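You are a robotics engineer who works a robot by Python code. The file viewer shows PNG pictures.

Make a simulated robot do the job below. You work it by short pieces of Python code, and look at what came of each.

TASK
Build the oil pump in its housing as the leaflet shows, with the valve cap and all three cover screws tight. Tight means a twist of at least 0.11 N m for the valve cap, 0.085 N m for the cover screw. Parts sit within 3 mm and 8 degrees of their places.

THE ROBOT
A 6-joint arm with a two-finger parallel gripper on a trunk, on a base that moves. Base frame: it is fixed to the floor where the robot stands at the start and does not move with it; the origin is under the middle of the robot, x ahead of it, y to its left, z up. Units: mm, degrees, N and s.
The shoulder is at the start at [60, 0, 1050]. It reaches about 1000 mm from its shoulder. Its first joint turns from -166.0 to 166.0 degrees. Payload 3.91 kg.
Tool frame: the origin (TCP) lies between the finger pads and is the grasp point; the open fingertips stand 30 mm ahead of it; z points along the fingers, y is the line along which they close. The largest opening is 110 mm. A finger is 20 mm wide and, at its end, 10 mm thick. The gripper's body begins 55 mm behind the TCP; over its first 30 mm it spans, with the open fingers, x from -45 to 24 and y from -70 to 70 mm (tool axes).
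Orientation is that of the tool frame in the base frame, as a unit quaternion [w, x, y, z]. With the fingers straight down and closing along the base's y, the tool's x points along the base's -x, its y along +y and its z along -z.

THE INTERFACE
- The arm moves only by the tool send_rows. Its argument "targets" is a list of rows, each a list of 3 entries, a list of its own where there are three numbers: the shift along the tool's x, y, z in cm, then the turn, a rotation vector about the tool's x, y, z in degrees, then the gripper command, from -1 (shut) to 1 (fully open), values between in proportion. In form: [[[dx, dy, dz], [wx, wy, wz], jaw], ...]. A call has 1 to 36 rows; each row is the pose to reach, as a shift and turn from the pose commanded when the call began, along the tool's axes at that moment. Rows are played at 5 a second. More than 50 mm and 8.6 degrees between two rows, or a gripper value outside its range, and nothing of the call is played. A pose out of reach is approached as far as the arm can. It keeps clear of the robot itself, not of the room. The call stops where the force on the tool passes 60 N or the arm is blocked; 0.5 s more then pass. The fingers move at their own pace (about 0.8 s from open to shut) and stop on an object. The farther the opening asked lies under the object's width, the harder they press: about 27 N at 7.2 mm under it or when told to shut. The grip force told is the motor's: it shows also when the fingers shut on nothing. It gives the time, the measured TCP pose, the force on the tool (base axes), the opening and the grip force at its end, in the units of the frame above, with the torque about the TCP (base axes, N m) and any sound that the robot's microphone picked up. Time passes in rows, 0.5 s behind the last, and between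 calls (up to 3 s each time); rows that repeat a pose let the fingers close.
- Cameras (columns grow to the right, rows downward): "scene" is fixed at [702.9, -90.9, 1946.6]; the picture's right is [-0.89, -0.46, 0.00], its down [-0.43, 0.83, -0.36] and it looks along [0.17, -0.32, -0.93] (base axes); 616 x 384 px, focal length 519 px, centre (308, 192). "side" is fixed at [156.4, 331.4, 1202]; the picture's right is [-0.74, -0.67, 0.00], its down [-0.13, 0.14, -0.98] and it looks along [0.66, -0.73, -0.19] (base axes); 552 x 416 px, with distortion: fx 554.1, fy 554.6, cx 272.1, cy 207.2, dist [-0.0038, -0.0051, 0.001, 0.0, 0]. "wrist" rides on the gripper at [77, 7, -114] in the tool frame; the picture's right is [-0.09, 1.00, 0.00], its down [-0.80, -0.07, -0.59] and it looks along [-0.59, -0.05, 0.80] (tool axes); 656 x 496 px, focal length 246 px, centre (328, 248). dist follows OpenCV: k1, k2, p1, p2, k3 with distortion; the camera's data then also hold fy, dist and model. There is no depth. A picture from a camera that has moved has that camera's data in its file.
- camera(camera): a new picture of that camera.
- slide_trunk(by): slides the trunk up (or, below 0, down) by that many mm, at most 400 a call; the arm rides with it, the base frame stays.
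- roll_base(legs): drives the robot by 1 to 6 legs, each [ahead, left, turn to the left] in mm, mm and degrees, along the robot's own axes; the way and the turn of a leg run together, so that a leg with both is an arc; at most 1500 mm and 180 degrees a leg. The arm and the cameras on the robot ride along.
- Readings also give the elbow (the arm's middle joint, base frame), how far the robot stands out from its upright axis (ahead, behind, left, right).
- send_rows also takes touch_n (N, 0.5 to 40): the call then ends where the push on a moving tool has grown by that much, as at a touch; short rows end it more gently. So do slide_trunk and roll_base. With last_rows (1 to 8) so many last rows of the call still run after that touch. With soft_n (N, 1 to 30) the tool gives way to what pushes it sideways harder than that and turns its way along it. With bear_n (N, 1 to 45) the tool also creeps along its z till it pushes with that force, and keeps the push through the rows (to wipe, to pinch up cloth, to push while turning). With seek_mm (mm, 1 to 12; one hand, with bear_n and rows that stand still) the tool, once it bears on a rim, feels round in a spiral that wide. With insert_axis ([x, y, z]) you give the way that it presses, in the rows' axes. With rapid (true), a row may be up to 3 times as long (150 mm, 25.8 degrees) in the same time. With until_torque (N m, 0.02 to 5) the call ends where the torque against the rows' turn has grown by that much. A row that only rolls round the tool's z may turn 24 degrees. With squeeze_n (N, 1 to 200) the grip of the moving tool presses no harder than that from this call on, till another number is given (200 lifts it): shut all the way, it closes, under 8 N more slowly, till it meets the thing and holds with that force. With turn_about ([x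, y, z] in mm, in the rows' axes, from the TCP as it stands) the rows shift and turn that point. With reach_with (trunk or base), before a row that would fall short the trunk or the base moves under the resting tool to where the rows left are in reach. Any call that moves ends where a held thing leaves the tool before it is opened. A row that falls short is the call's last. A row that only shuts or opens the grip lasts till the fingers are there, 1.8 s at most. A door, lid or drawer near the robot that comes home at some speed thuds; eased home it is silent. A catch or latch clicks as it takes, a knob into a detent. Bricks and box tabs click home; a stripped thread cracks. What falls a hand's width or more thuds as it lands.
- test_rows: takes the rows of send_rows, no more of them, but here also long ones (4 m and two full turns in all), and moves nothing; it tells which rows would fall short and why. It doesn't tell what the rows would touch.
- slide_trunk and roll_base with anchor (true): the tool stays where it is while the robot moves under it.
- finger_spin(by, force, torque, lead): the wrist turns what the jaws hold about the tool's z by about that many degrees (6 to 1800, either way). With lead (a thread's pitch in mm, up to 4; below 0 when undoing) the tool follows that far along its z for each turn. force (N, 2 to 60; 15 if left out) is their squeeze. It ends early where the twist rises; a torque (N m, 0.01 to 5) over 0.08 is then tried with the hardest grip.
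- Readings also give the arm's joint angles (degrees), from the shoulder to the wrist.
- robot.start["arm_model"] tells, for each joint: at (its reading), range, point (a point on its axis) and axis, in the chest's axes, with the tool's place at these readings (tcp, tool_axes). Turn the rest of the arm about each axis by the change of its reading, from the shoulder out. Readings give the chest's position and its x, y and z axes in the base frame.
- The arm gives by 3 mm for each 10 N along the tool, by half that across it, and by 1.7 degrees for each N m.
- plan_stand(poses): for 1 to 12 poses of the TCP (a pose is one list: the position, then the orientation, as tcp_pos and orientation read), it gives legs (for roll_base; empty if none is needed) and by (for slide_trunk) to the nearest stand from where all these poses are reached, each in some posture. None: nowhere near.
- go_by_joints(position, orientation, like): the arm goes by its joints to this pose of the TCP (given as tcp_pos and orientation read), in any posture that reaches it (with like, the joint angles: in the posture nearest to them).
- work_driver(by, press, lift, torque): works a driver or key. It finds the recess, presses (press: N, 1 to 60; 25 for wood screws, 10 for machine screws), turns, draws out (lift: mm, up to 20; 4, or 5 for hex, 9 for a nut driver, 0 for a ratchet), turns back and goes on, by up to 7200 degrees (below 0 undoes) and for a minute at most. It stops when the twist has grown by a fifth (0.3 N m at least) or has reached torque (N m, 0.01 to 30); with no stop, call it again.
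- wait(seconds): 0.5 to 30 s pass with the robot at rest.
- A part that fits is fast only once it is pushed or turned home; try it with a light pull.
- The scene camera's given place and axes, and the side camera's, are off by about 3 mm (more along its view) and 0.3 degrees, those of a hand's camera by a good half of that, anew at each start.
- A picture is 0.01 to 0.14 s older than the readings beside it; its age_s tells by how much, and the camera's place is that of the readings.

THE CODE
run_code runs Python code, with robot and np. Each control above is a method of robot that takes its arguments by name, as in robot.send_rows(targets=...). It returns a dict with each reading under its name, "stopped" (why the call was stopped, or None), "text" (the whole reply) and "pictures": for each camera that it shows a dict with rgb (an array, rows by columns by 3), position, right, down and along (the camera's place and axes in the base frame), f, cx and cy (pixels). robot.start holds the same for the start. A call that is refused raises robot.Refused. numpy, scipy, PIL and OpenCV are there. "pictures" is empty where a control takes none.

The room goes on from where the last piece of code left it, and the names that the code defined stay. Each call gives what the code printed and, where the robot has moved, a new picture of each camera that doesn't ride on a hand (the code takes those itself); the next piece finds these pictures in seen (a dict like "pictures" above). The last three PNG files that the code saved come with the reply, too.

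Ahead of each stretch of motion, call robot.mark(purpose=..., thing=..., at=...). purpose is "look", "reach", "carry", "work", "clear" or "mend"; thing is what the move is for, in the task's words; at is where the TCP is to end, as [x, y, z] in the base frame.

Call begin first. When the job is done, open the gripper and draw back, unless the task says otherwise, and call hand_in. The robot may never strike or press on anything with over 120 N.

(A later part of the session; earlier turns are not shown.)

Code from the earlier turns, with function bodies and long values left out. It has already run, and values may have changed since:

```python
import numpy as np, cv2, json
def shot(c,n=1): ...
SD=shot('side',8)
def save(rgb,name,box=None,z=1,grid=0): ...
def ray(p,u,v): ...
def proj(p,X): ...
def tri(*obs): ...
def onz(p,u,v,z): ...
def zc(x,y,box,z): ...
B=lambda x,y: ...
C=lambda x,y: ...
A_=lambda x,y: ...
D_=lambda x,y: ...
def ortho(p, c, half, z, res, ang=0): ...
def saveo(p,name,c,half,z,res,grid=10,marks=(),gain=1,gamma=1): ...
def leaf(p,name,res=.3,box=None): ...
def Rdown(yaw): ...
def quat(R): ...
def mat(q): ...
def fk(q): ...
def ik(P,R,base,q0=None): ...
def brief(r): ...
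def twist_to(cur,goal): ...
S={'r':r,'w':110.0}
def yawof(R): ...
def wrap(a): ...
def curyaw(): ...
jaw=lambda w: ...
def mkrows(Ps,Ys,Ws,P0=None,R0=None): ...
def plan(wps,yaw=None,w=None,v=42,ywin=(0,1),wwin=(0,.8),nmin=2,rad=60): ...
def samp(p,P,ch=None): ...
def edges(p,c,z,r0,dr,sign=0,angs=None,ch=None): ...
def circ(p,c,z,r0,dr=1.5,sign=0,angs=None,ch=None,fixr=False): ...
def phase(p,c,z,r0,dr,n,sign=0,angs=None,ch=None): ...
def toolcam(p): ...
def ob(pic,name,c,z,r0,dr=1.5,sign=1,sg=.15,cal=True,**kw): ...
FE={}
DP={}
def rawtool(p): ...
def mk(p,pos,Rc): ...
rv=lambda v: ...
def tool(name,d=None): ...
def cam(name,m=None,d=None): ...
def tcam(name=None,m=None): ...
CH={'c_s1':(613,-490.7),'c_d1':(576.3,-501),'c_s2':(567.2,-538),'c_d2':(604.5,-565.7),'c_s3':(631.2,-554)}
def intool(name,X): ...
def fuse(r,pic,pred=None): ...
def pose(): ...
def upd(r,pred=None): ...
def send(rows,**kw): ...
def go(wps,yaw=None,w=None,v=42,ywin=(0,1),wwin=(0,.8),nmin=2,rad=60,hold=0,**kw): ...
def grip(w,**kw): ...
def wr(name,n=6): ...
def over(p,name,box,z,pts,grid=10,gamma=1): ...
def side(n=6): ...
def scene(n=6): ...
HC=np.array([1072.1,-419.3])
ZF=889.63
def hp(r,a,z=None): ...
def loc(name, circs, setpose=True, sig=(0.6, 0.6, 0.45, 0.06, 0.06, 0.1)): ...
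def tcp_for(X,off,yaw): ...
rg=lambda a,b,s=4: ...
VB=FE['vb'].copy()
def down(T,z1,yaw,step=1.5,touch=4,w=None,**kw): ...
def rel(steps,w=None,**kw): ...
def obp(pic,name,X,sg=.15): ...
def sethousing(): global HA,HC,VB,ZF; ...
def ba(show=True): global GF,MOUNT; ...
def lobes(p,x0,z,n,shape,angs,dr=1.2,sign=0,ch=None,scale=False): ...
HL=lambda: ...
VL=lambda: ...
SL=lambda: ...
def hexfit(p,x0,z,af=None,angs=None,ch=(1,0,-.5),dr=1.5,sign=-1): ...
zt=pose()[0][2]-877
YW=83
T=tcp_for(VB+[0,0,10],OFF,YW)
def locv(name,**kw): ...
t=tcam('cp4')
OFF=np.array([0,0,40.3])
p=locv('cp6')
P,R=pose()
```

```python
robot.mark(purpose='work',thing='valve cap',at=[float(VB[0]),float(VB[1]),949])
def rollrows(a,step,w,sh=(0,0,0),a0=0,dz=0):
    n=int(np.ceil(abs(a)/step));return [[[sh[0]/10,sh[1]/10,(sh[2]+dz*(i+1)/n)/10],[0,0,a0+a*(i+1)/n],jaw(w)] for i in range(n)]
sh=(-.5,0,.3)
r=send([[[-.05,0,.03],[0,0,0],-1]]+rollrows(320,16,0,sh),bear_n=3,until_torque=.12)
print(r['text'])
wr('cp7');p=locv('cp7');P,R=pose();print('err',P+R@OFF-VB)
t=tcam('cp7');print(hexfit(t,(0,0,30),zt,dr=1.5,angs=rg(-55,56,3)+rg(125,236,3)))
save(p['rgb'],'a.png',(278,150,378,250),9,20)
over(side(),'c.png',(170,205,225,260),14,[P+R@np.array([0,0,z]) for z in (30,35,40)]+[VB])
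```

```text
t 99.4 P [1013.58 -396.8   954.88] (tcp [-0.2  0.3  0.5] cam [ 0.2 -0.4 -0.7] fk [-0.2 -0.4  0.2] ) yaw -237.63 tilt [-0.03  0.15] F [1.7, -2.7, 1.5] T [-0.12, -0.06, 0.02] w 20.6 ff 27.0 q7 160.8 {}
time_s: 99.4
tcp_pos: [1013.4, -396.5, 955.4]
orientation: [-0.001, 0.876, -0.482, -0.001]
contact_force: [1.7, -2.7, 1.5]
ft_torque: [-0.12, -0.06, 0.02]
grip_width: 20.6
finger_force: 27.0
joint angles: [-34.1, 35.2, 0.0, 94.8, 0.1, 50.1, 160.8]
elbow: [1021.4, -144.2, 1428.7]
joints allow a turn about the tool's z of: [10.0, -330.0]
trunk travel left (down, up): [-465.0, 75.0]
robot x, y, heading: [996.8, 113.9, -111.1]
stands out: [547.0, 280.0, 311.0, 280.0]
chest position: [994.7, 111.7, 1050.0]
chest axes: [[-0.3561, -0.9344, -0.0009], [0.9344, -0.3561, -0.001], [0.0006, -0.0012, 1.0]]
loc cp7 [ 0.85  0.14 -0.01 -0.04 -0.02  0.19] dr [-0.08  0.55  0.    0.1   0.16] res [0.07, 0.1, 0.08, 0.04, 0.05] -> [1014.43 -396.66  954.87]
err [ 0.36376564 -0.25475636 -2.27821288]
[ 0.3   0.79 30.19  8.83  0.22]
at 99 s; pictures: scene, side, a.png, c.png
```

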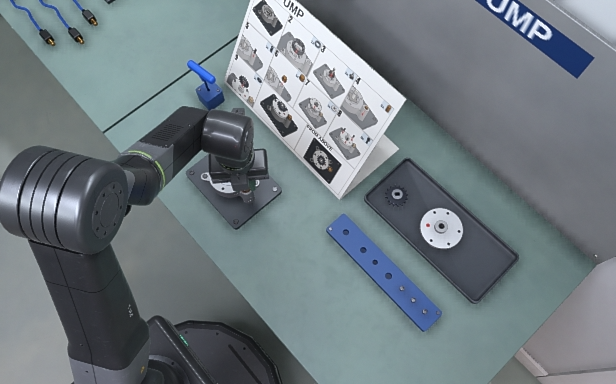

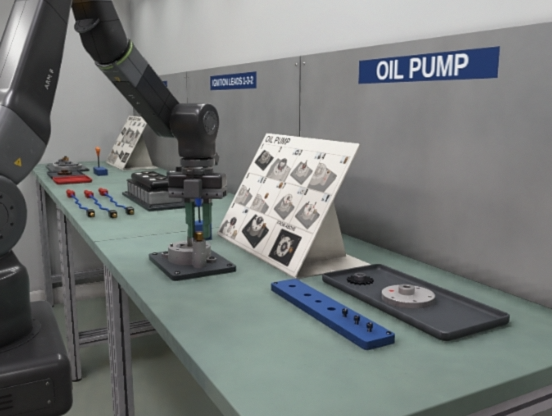

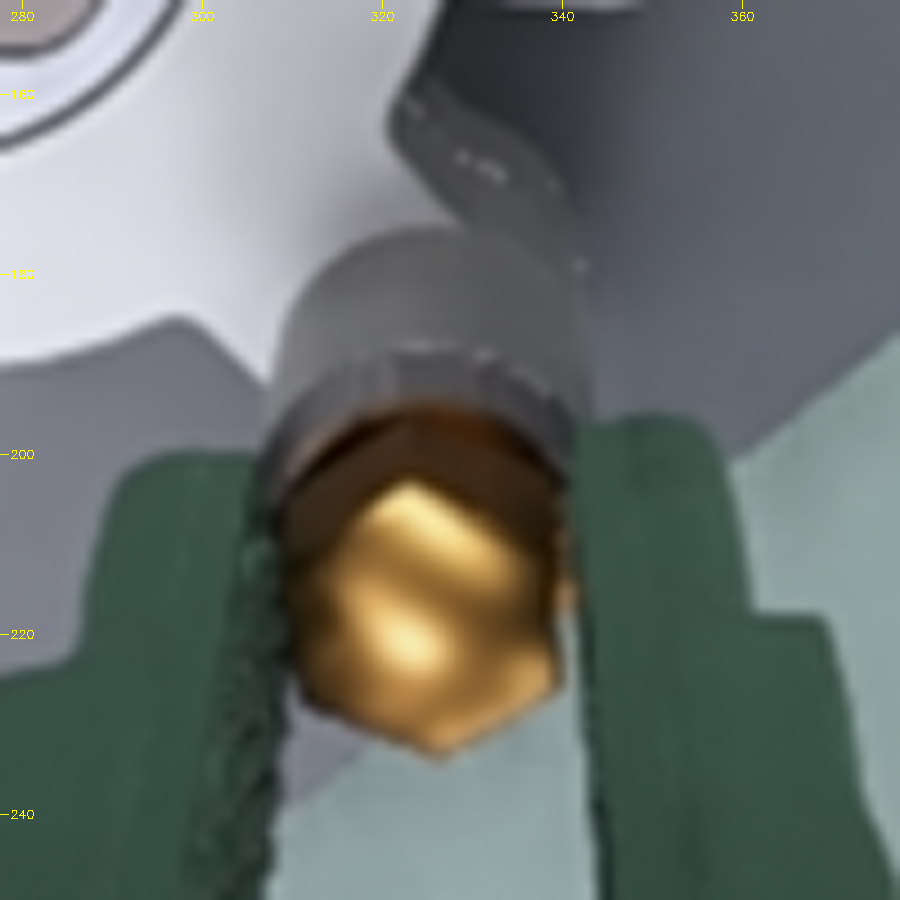

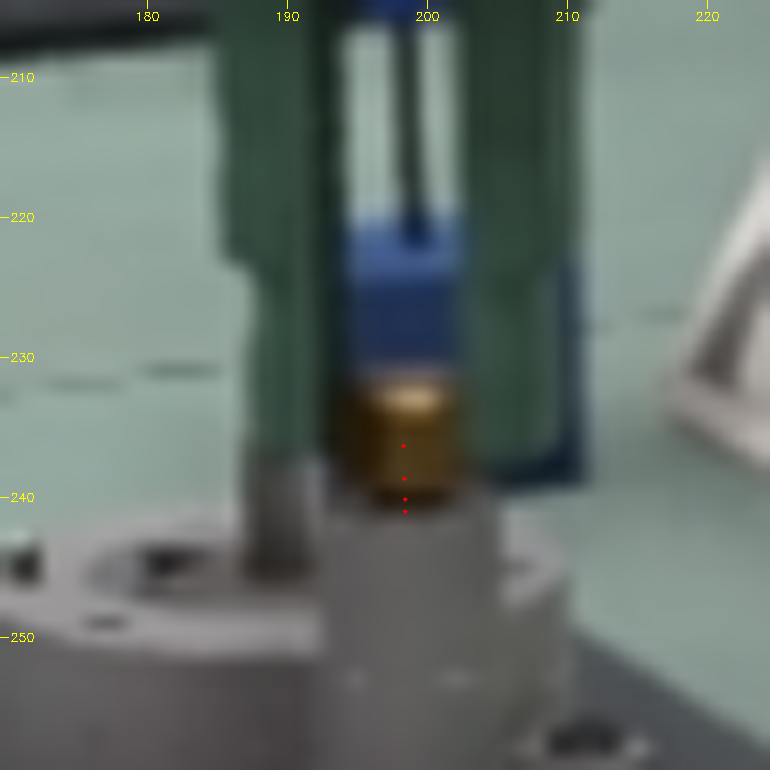

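```python
P,R=pose();d=R.T@np.array([.2,-.3,1.9])
r=rel([d,d,d,d])
wr('cp8');p=locv('cp8')
```

```text
t 100.2 P [1013.56 -396.8   954.87] (tcp [-0.2  0.3  0.5] cam [ 0.2 -0.4 -0.7] fk [-0.  -0.5  0. ] ) yaw -237.60 tilt [-0.02  0.15] F [1.6, -2.3, -0.9] T [-0.07, -0.06, 0.05] w 20.6 ff 26.9 q7 160.7 {'mean force': [1.98, -2.51, -0.63]}
loc cp8 [ 0.84  0.11  0.03 -0.04 -0.02  0.01] dr [-0.07  0.54 -0.01  0.09  0.17] res [0.07, 0.09, 0.06, 0.03, 0.07] -> [1014.4  -396.69  954.89]
at 100 s; pictures: scene, side
```

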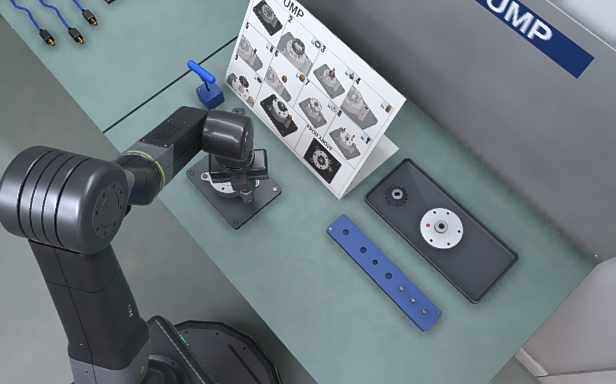

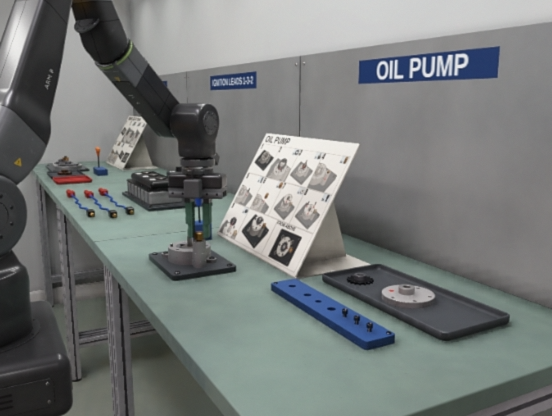

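```python
P,R=pose();d=R.T@np.array([0,0,1.3])
r=rel([d,d,d])
```

```text
t 100.9 P [1014.   -396.75  955.57] (tcp [-0.6  0.2 -0.2] cam [-0.2 -0.5 -1.4] fk [ 0.9 -0.1 -0.4] ) yaw -237.59 tilt [-0.01  0.13] F [0.8, -2.4, -4.9] T [-0.13, -0.01, 0.02] w 20.6 ff 27.1 q7 160.7 {'mean force': [1.48, -2.54, -4.71]}
at 101 s; pictures: scene, side
```

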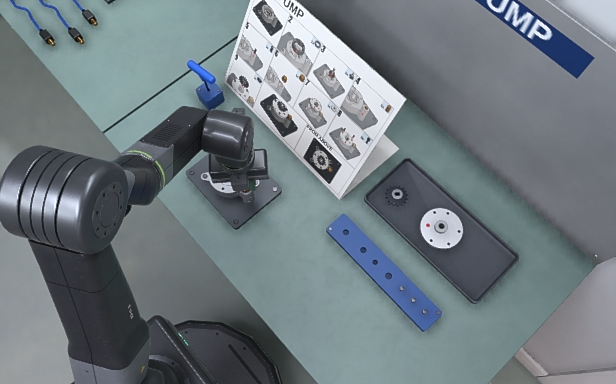

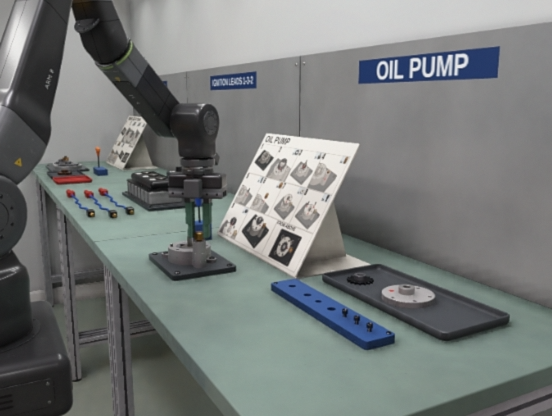

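```python
def back(a,w,sh=(0,0,0),pre=None):
    rows=[]
    if pre is not None: rows.append([[x/10 for x in pre],[0,0,0],jaw(S['w'])]);sh=np.add(sh,pre)
    rows.append([[x/10 for x in (pre if pre is not None else (0,0,0))],[0,0,0],jaw(w)])
    if np.any(np.array(sh)!=(pre if pre is not None else 0)): rows.append([[x/10 for x in sh],[0,0,-8],jaw(w)]);rows+=rollrows(-(a-8),23.9,w,sh,a0=-8)
    else: rows+=rollrows(-a,23.9,w,sh)
    return send(rows)
r=back(300,29,pre=(0,0,1.4))
wr('cp9');p=locv('cp9');P,R=pose();e=R.T@(VB-P);print('axis in tool',e)
t=tcam('cp9');print(hexfit(t,(0,0,30),zt,dr=1.5))
save(p['rgb'],'a.png',(278,150,378,250),9,20)
```

```text
t 104.7 P [1014.92 -396.48  956.05] (tcp [ 0.3  0.4 -0. ] cam [-0.4 -0.5  0.1] fk [0.1 0.9 0.3] ) yaw 62.90 tilt [-0.14  0.38] F [0.3, -0.2, 0.1] T [0.0, 0.02, 0.0] w 28.5 ff 0.0 q7 -139.4 {}
loc cp9 [ 0.32  0.57 -0.27  0.    0.03  0.03] dr [ 0.01  0.22 -0.21 -0.08] res [0.09, 0.14, 0.06, 0.07] -> [1015.23 -395.92  955.78]
axis in tool [ 1.07164752  0.63849053 38.93018346]
[ 2.41  0.34 26.12  8.76  0.32]
at 105 s; pictures: scene, side, a.png
```

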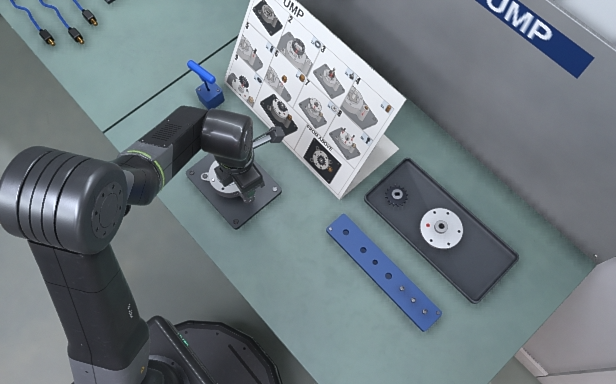

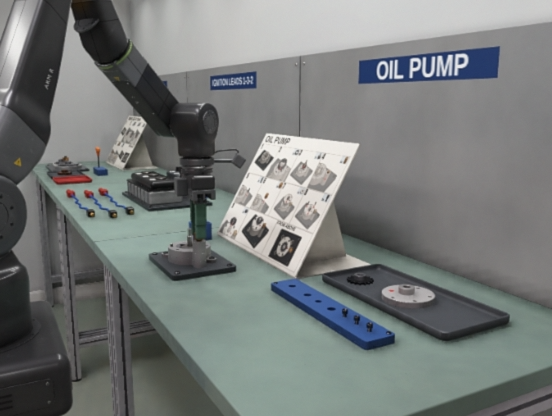

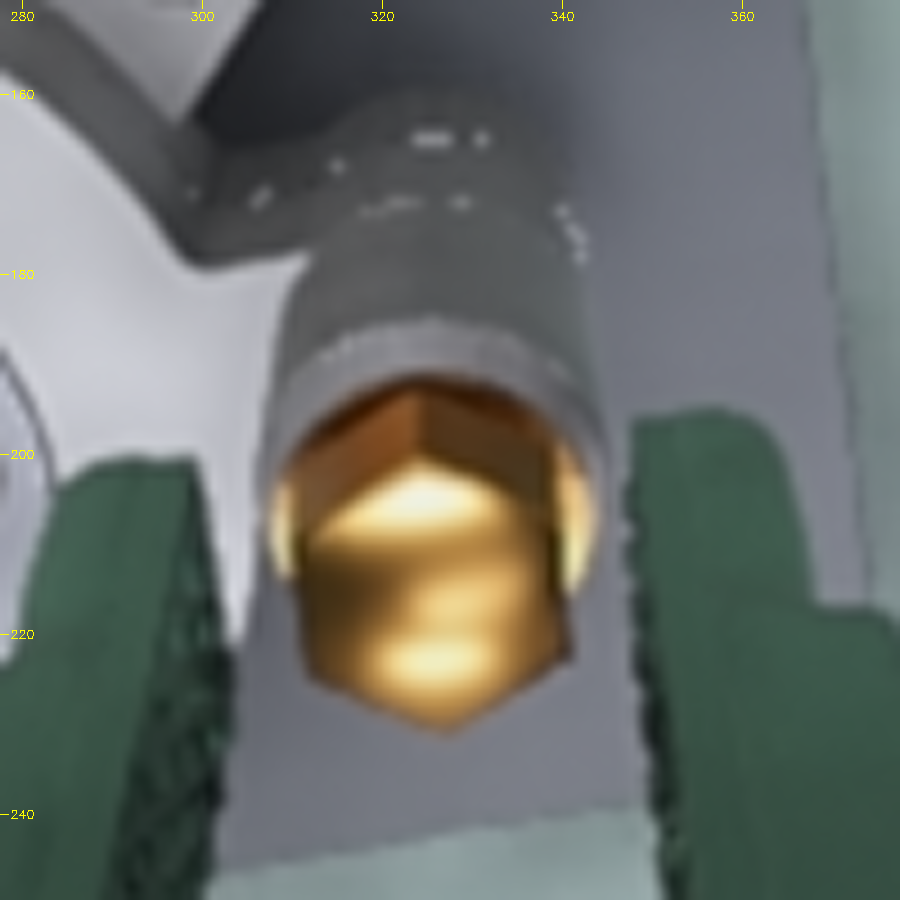

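```python
def fwd(a,sh,pitch,tq,step=23.9,**kw):
    s=[x/10 for x in sh];rows=[]
    if np.linalg.norm(sh)>.05: rows.append([s,[0,0,0],jaw(S['w'])])
    rows.append([s,[0,0,0],-1])
    return send(rows+rollrows(a,step,0,sh,dz=pitch*a/360),until_torque=tq,**kw)
try:
    r=fwd(300,(.9,.5,.8),1.25,.1)
except robot.Refused as ex:
    print('refused',ex)
    r=fwd(300,(.9,.5,.8),0,.1,bear_n=1.5)
wr('cp10');p=locv('cp10');P,R=pose();e=R.T@(VB-P);print('axis in tool',e)
t=tcam('cp10');print(hexfit(t,(0,0,30),zt,dr=1.5,af=18.6,angs=rg(125,236,3)))
save(p['rgb'],'a.png',(278,150,378,250),9,20)
```

```text
t 108.4 P [1013.35 -396.28  953.48] (tcp [-0.2  0.1 -0.3] cam [ 0.3 -0.1  0.4] fk [0.6 0.4 0.5] ) yaw -237.37 tilt [0.21 0.16] F [1.5, -0.1, 0.1] T [0.1, 0.03, 0.01] w 20.7 ff 26.9 q7 160.3 {}
loc cp10 [ 0.82 -0.1   0.08 -0.04 -0.01 -0.07] dr [-0.12  0.33 -0.04  0.09  0.16] res [0.03, 0.23, 0.05, 0.05, 0.04] -> [1014.17 -396.39  953.56]
axis in tool [-0.1221147   0.21615817 36.71193006]
[ 1.1   0.98 31.16  9.3   0.1 ]
at 108 s; pictures: scene, side, a.png
```

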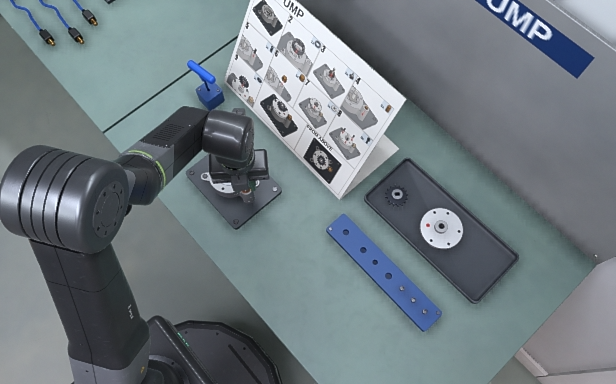

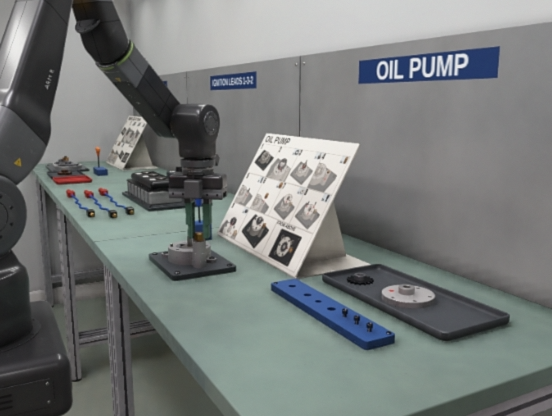

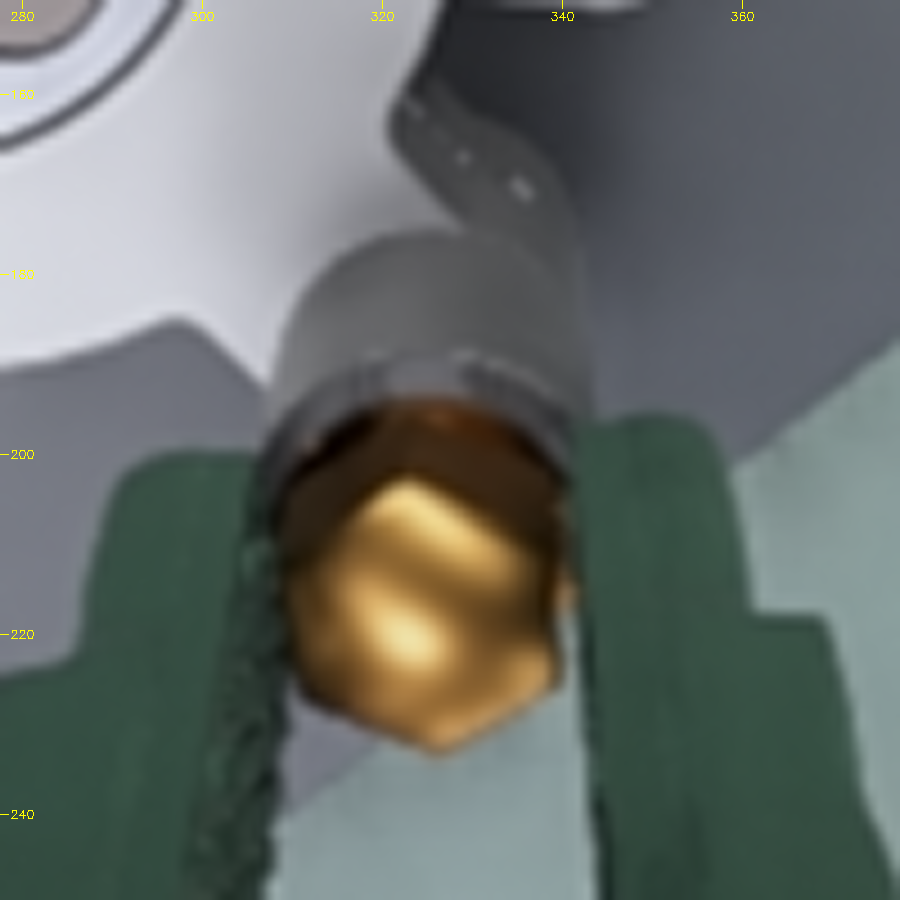

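```python
def fwd(a,sh,pitch,tq,step=23.9,w=0,**kw):
    s=[x/10 for x in sh];rows=[]
    if np.linalg.norm(sh)>.05: rows.append([s,[0,0,0],jaw(S['w'])])
    rows.append([s,[0,0,0],jaw(w)])
    return send(rows+rollrows(a,step,w,sh,dz=pitch*a/360),until_torque=tq,**kw)
ims=[];zc_=953.56
for i in range(3):
    r=back(300,29)
    n='cpa%d'%i;wr(n,3);p=locv(n);P,R=pose();e=R.T@(VB-P);print('axis in tool',e.round(2))
    sh=np.array([e[0]*.8,e[1]*.8,P[2]-zc_]);sh=sh if np.linalg.norm(sh)>.6 else np.zeros(3)
    r=fwd(300,sh,1.5,.08,w=17.8,step=23.9 if i<2 else 15)
    n='cpb%d'%i;wr(n,3);p=locv(n);P,R=pose();e=R.T@(VB-P);print('axis in tool',e.round(2));zc_-=1.25
    ims.append(p['rgb'][170:245,293:358])
    if r['stopped'] or abs(r['contact_force'][2])>4: break
save(np.hstack(ims),'a.png',None,7)
```

```text
t 112.2 P [1013.48 -396.9   953.31] (tcp [-0.7  0.2 -0.2] cam [ 0.8 -0.3  0.3] fk [0.8 0.2 0.4] ) yaw 63.08 tilt [0.03 0.17] F [-0.2, 0.6, 0.6] T [0.0, -0.02, -0.01] w 28.7 ff 0.1 q7 -139.9 {}
loc cpa0 [ 0.8  -0.14 -0.19  0.    0.03  0.03] dr [-0.01  0.2  -0.18 -0.02] res [0.08, 0.11, 0.05, 0.03] -> [1014.29 -397.04  953.12]
axis in tool [-0.44  0.47 36.28]
t 115.9 P [1013.56 -396.39  951.81] (tcp [ 0.  1. -0.] cam [-0.1 -1.3  0. ] fk [0.6 0.1 1.5] ) yaw -237.11 tilt [0.25 0.07] F [1.5, -2.9, -0.2] T [-0.04, -0.02, 0.05] w 20.7 ff 10.1 q7 160.0 {}
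loc cpb0 [ 0.58  0.09  0.77 -0.03 -0.02  0.07] dr [-0.12  0.47 -0.02  0.09  0.19] res [0.06, 0.2, 0.06, 0.03, 0.03] -> [1014.14 -396.29  952.59]
axis in tool [-0.08  0.23 35.74]
t 119.6 P [1012.71 -395.7   952.39] (tcp [ 0.7  0.4 -0.4] cam [-1.  -0.5  0.5] fk [ 0.8 -0.3  0.6] ) yaw 62.88 tilt [-0.41  0.35] F [0.6, 0.0, 0.1] T [0.03, 0.03, 0.03] w 29.1 ff 0.1 q7 -139.3 {}
loc cpa1 [ 1.67 -0.73  0.17  0.    0.01  0.02] dr [-0.02  0.04 -0.16 -0.01] res [0.07, 0.17, 0.09, 0.04] -> [1014.38 -396.43  952.56]
axis in tool [ 0.13  0.   35.72]
t 123.3 P [1014.22 -396.53  951.62] (tcp [ 0.6 -0.3 -0.3] cam [-0.8  0.4  0.4] fk [-0.2  0.1  0.7] ) yaw -237.53 tilt [0.16 0.26] F [1.4, -2.4, 1.1] T [-0.07, 0.0, 0.07] w 20.9 ff 10.2 q7 160.5 {}
loc cpb1 [ 0.07  0.18  0.23 -0.04  0.02  0.03] dr [-0.15 -0.47 -0.    0.08  0.18] res [0.05, 0.24, 0.06, 0.03, 0.03] -> [1014.28 -396.35  951.86]
axis in tool [-0.08  0.32 35.01]
t 126.8 P [1013.62 -396.93  951.08] (tcp [ 0.4  0.3 -0.7] cam [-0.5 -0.5  0.8] fk [-0.   1.3  0.3] ) yaw 63.01 tilt [-0.1   0.28] F [-0.6, 0.1, -0.3] T [0.0, -0.03, -0.01] w 29.0 ff 0.1 q7 -139.8 {}
loc cpa2 [ 0.28  0.64  0.22 -0.01  0.02  0.02] dr [-0.01 -0.09 -0.19  0.04] res [0.06, 0.11, 0.06, 0.04] -> [1013.9  -396.29  951.29]
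axis in tool [ 0.07 -0.3  34.45]
t 128.5 P [1013.44 -396.78  950.83] (tcp [ 0.5 -0.1 -0.1] cam [-0.6  0.2  0.2] fk [0.4 0.6 1.1] ) yaw 37.60 tilt [0.07 0.47] F [0.8, -0.9, 0.1] T [-0.03, -0.02, -0.04] w 20.6 ff 9.4 q7 -114.7 {'stopped': 'stopped in row 5: the torque grew by the amount asked; the commanded pose is now the measured one', 'stopped in row 5': 'the torque grew by the amount asked; the commanded pose is now the measured one'}
loc cpb2 [ 0.77  0.01  0.18 -0.    0.    0.08] dr [-0.    0.15 -0.3  -0.07] res [0.06, 0.15, 0.05, 0.03] -> [1014.21 -396.76  951.02]
axis in tool [ 0.05  0.24 34.17]
at 128 s; pictures: scene, side, a.png
```

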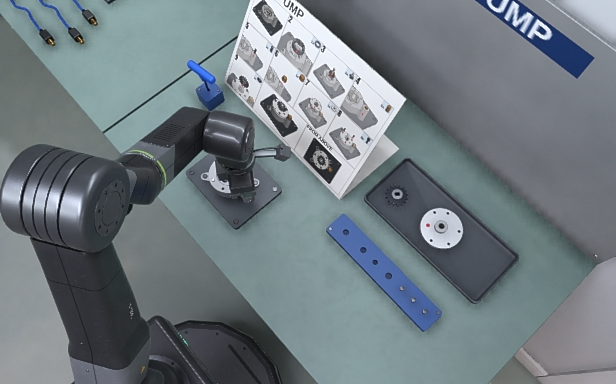

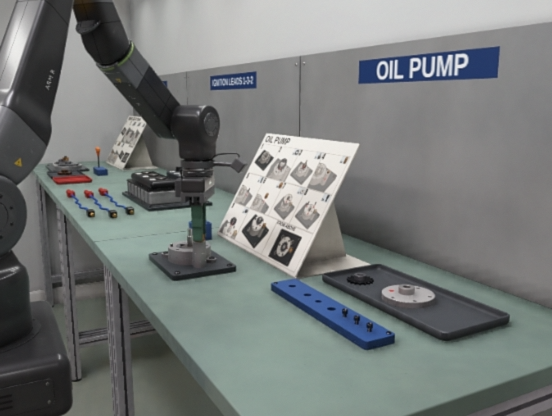

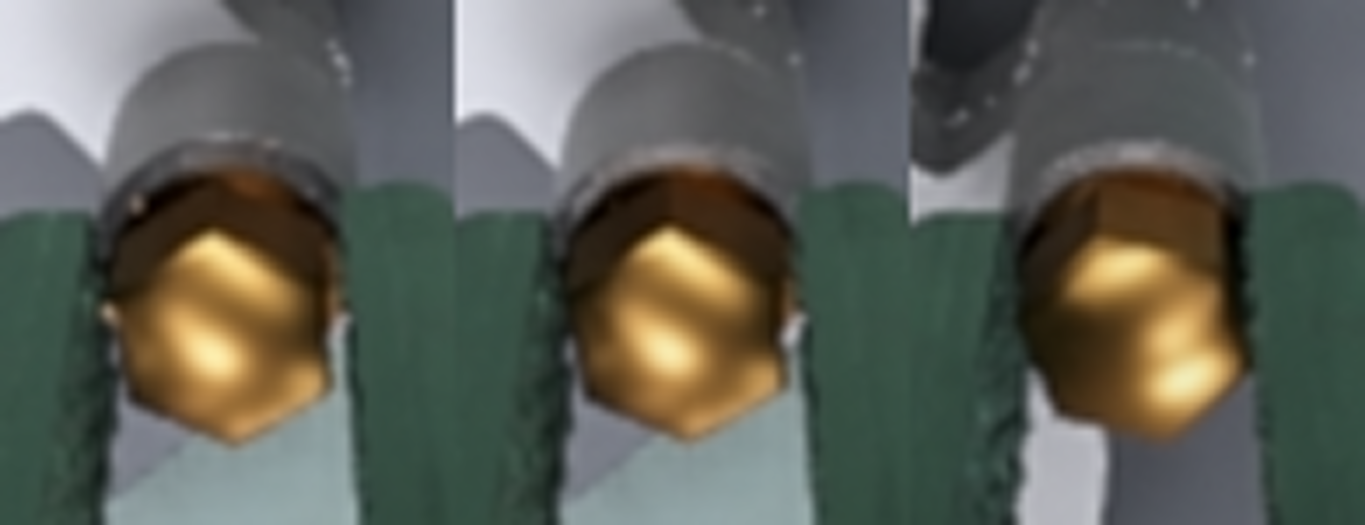

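```python
def captop(n,g=930.5):
    q=cam(n);P,R=tool(n);y=yawof(R);best=None
    for ph in range(0,60,10):
        x=hexfit(q,(VB[0],VB[1],ph),g,af=19.0,angs=np.arange(y-55,y+56,3),ch=(1,0,-1),dr=1.8)
        if best is None or x[-1]<best[-1]:best=x
    d=VB[:2]-q['position'][:2];u=d/np.linalg.norm(d);off=(best[:2]-VB[:2])@u
    return round(g+off*(q['position'][2]-g)/(np.linalg.norm(d)+off)-VB[2],2),round(best[2]%60,1),best[-1]
for n,g in [('cp6',936),('cp7',935),('cp9',935),('cp10',933.5),('cpa0',933.5),('cpb0',932),('cpa1',932),('cpb1',931),('cpa2',931),('cpb2',931)]: print(n,captop(n,g))
save(np.hstack([saveo(cam(n),None,VB,(19,19),VB[2]+1.5,.06,5,marks=[(*VB[:2],11.5),(*VB[:2],13.4)],gamma=.7) for n in ('cp9','cpa2')]),'a.png')
a=np.hstack([side(10)['rgb'][222:252,183:213],SD['rgb'][290:320,316:346]]);save(a,'c.png',None,20)
```

```text
cp6 (np.float64(17.61), np.float64(53.0), np.float64(0.09))
cp7 (np.float64(16.49), np.float64(30.7), np.float64(0.05))
cp9 (np.float64(16.21), np.float64(33.2), np.float64(0.1))
cp10 (np.float64(15.25), np.float64(30.7), np.float64(0.09))
cpa0 (np.float64(14.98), np.float64(32.8), np.float64(0.05))
cpb0 (np.float64(14.05), np.float64(30.7), np.float64(0.07))
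cpa1 (np.float64(13.93), np.float64(32.5), np.float64(0.1))
cpb1 (np.float64(12.68), np.float64(30.3), np.float64(0.09))
cpa2 (np.float64(12.54), np.float64(32.8), np.float64(0.09))
cpb2 (np.float64(12.48), np.float64(14.9), np.float64(0.08))
at 128 s; pictures: a.png, c.png
```

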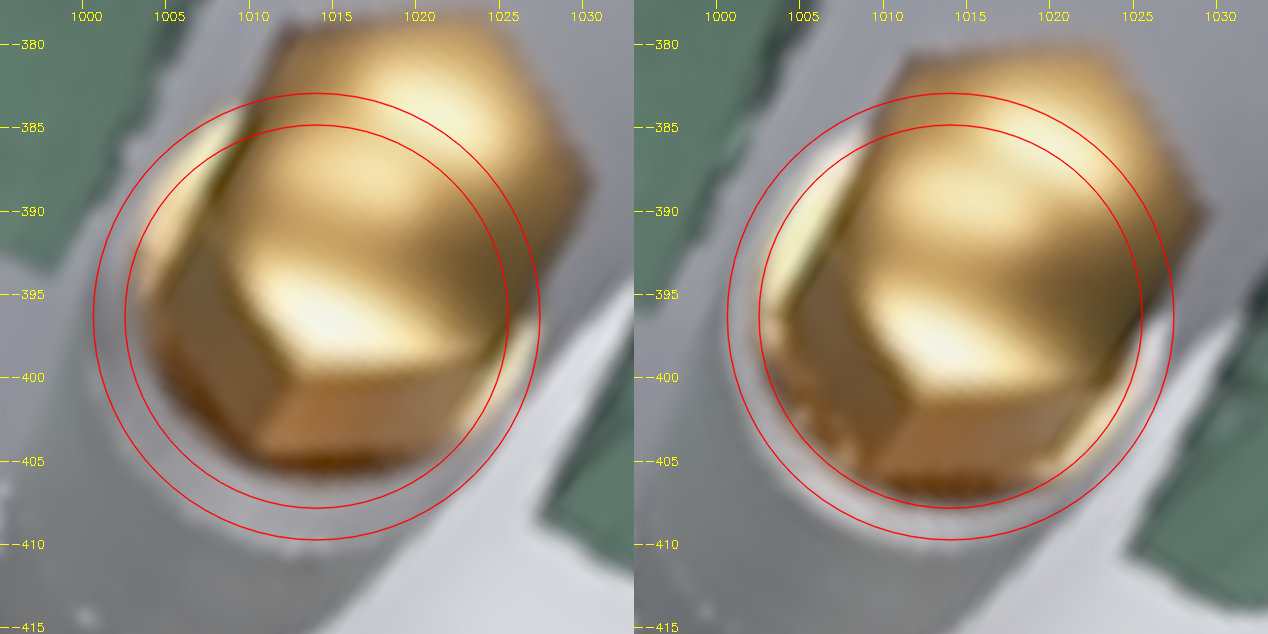

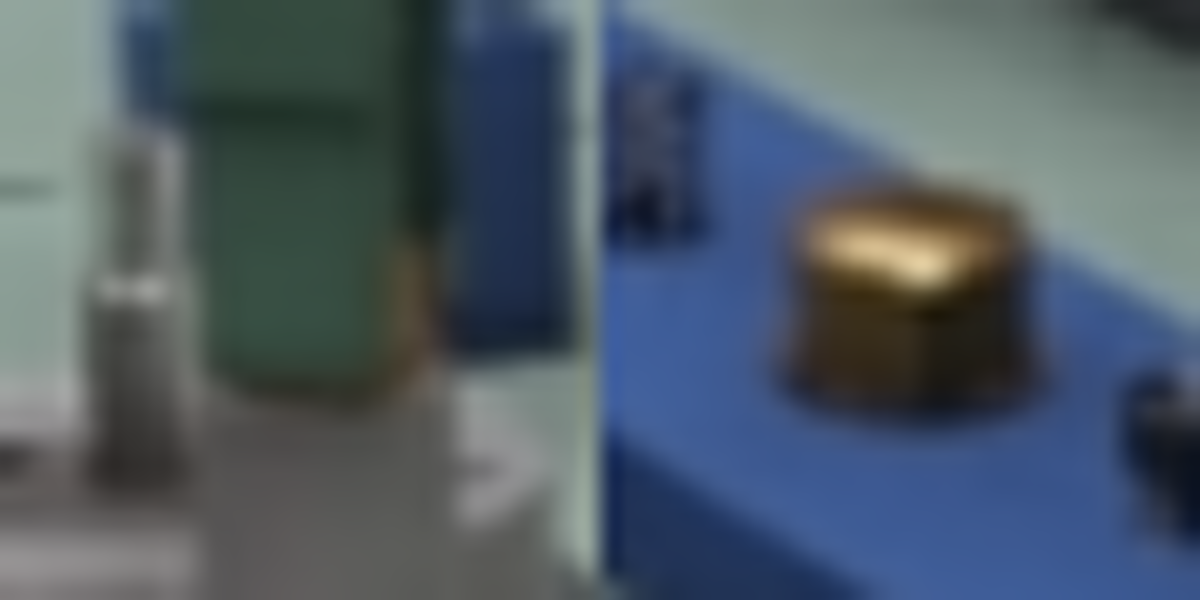

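```python
r=fwd(90,(0,0,0),1.5,.19,step=3,w=0)
wr('cp11');p=locv('cp11');print(captop('cp11',929.5))
save(p['rgb'],'a.png',(278,150,378,250),9,20)
```

```text
t 133.4 P [1013.61 -396.63  950.91] (tcp [-0.  -0.1 -0.4] cam [0.  0.1 0.5] fk [-0.1  0.5  0.7] ) yaw -0.94 tilt [0.09 0.33] F [-0.3, 0.4, 0.3] T [-0.02, -0.02, -0.18] w 18.4 ff 20.0 q7 -76.1 {'stopped': 'stopped in row 15: the torque grew by the amount asked; the commanded pose is now the measured one', 'stopped in row 15': 'the torque grew by the amount asked; the commanded pose is now the measured one'}
loc cp11 [ 0.22 -0.02  0.01  0.   -0.    0.01] dr [-0.01 -0.07 -0.25] res [0.01, 0.08, 0.08] -> [1013.83 -396.65  950.92]
(np.float64(12.64), np.float64(1.8), np.float64(0.15))
at 133 s; pictures: scene, side, a.png
```

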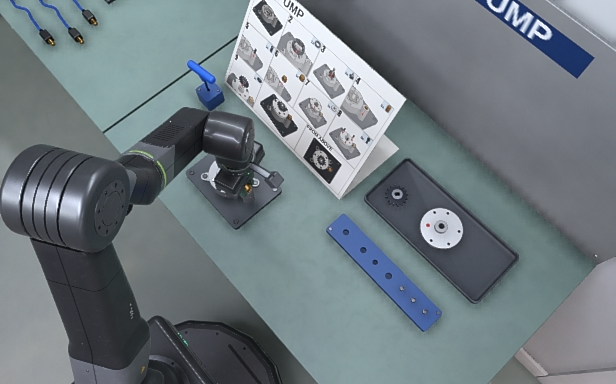

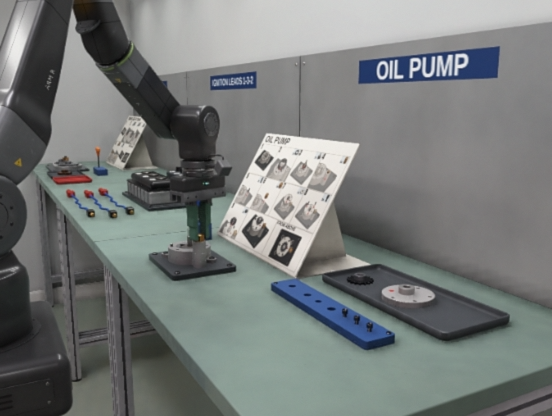

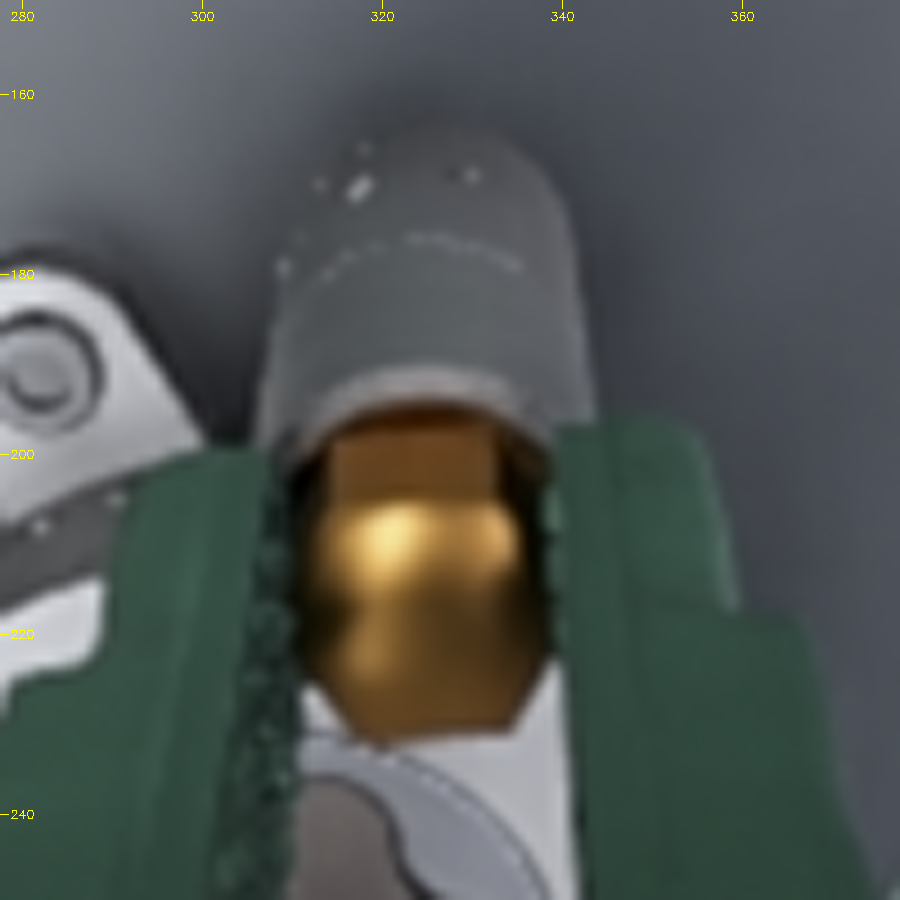

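```python
r=rel([(0,0,0,1.5),(0,0,0,3),(0,0,0,3)])
r=send(rollrows(40,2,0),until_torque=max(.05,.2-r['ft_torque'][2])) if r['ft_torque'][2]<.17 else r
wr('cp12');p=locv('cp12');print(captop('cp12',929.5))
save(p['rgb'],'a.png',(278,150,378,250),9,20)
```

```text
t 134.0 P [1013.67 -396.85  950.83] (tcp [-0.1  0.2 -0.3] cam [-0.3 -0.7  0.2] fk [-0.1  1.1  0.9] ) yaw -3.48 tilt [0.09 0.35] F [-0.1, -0.3, -0.1] T [-0.02, -0.02, 0.22] w 18.4 ff 19.7 q7 -73.9 {}
loc cp12 [ 0.44  0.09 -0.24  0.01 -0.01  0.2 ] dr [ 0.02 -0.12 -0.  ] res [0.05, 0.07, 0.08] -> [1014.11 -396.76  950.59]
(np.float64(12.76), np.float64(59.8), np.float64(0.2))
at 134 s; pictures: scene, side, a.png
```

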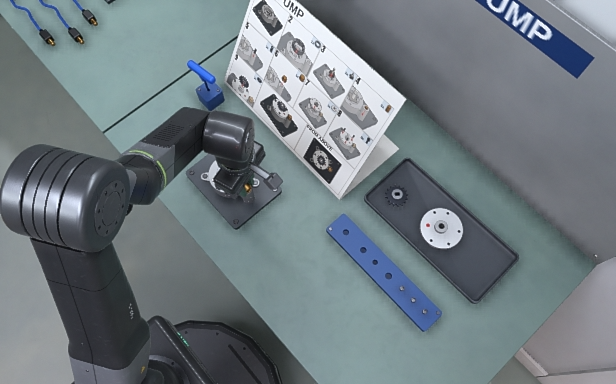

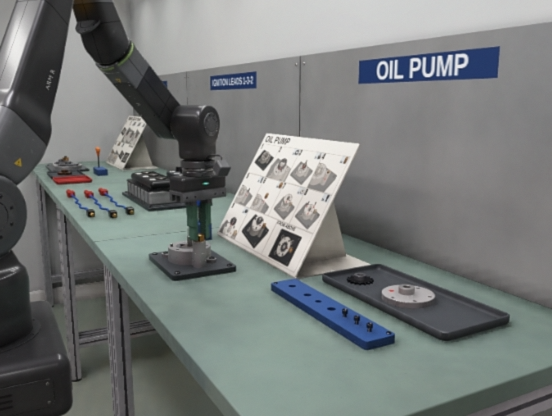

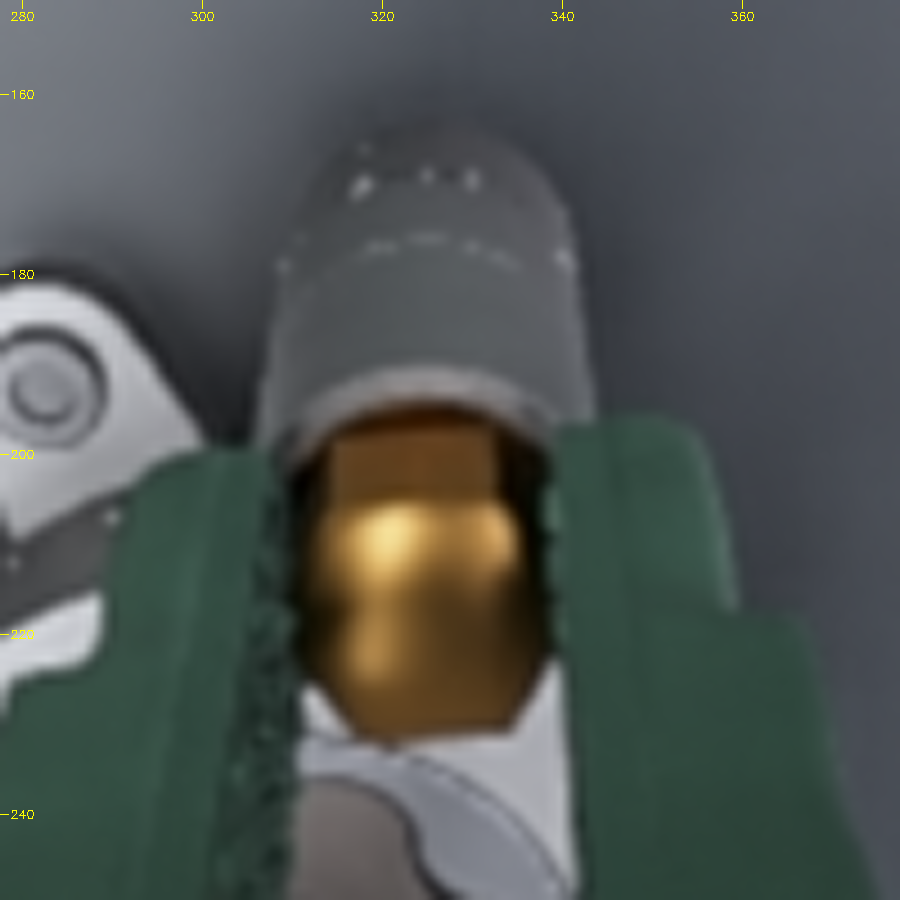

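```python
P,R=pose();robot.mark(purpose='clear',thing='valve cap',at=[float(P[0]),float(P[1]),985])
r=grip(32)
wr('cp13');p=locv('cp13');print(captop('cp13',929.5))
CC=(FE['c_s1']+FE['c_s2']+FE['c_s3'])/3
for k in list(CH)+['c_dot']:
    d=FE[k]-CC;print(k,np.hypot(*d[:2]).round(2),np.degrees(np.arctan2(d[1],d[0])).round(2))
CA=15.9;HUB=CC+[3*np.cos(np.radians(CA)),3*np.sin(np.radians(CA)),12];YW=CA-90;print(HUB)
robot.mark(purpose='reach',thing='cover',at=[float(HUB[0]),float(HUB[1]),896.3])
r=go([(P[0],P[1],995),(800,-435,990),(HUB[0],HUB[1],975),(HUB[0],HUB[1],922)],yaw=YW,w=44,ywin=(.08,.92),wwin=(.1,.6),rad=40,hold=1)
p=wr('cv1');save(p['rgb'],'a.png',(208,100,448,290),5,20)
save(np.hstack([saveo(p,None,CC,(50,50),z,.14,10,marks=[(*HUB[:2],13),(*CC[:2],46)]) for z in (CC[2],HUB[2])]),'b.png')
save(side()['rgb'],'c.png',(160,215,220,275),14,10)
```

```text
t 134.8 P [1013.96 -396.55  950.9 ] (tcp [-0.5 -0.5  0. ] cam [0.2 1.1 0.8] fk [-0.3  0.3  1.2] ) yaw -3.42 tilt [0.09 0.37] F [0.2, -0.7, 0.6] T [-0.03, 0.02, 0.01] w 32.3 ff 0.0 q7 -73.5 {'mean force': [0.04, 0.35, -0.58]}
loc cp13 [-0.26 -0.45  0.07 -0.01 -0.   -0.03] dr [-0.    0.14] res [0.27, 0.1] -> [1013.71 -397.    950.97]
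(np.float64(12.22), np.float64(58.0), np.float64(0.14))
c_s1 37.91 76.03
c_d1 37.9 135.93
c_s2 37.92 -164.05
c_d2 38.02 -88.98
c_s3 37.96 -44.0
c_dot 29.96 15.58
[ 607.40249418 -528.40245001  876.90183961]
t 139.0 P [ 606.97 -526.33  922.2 ] (tcp [ 0.  -0.2  0.7] cam [-0.   0.2 -0.9] fk [-0.   0.1  0.7] ) yaw -74.23 tilt [ 0.04 -0.28] F [-0.3, -0.4, -0.3] T [0.01, 0.02, -0.03] w 45.0 ff 0.1 q7 -42.6 {}
at 139 s; pictures: scene, side, a.png, b.png, c.png
```

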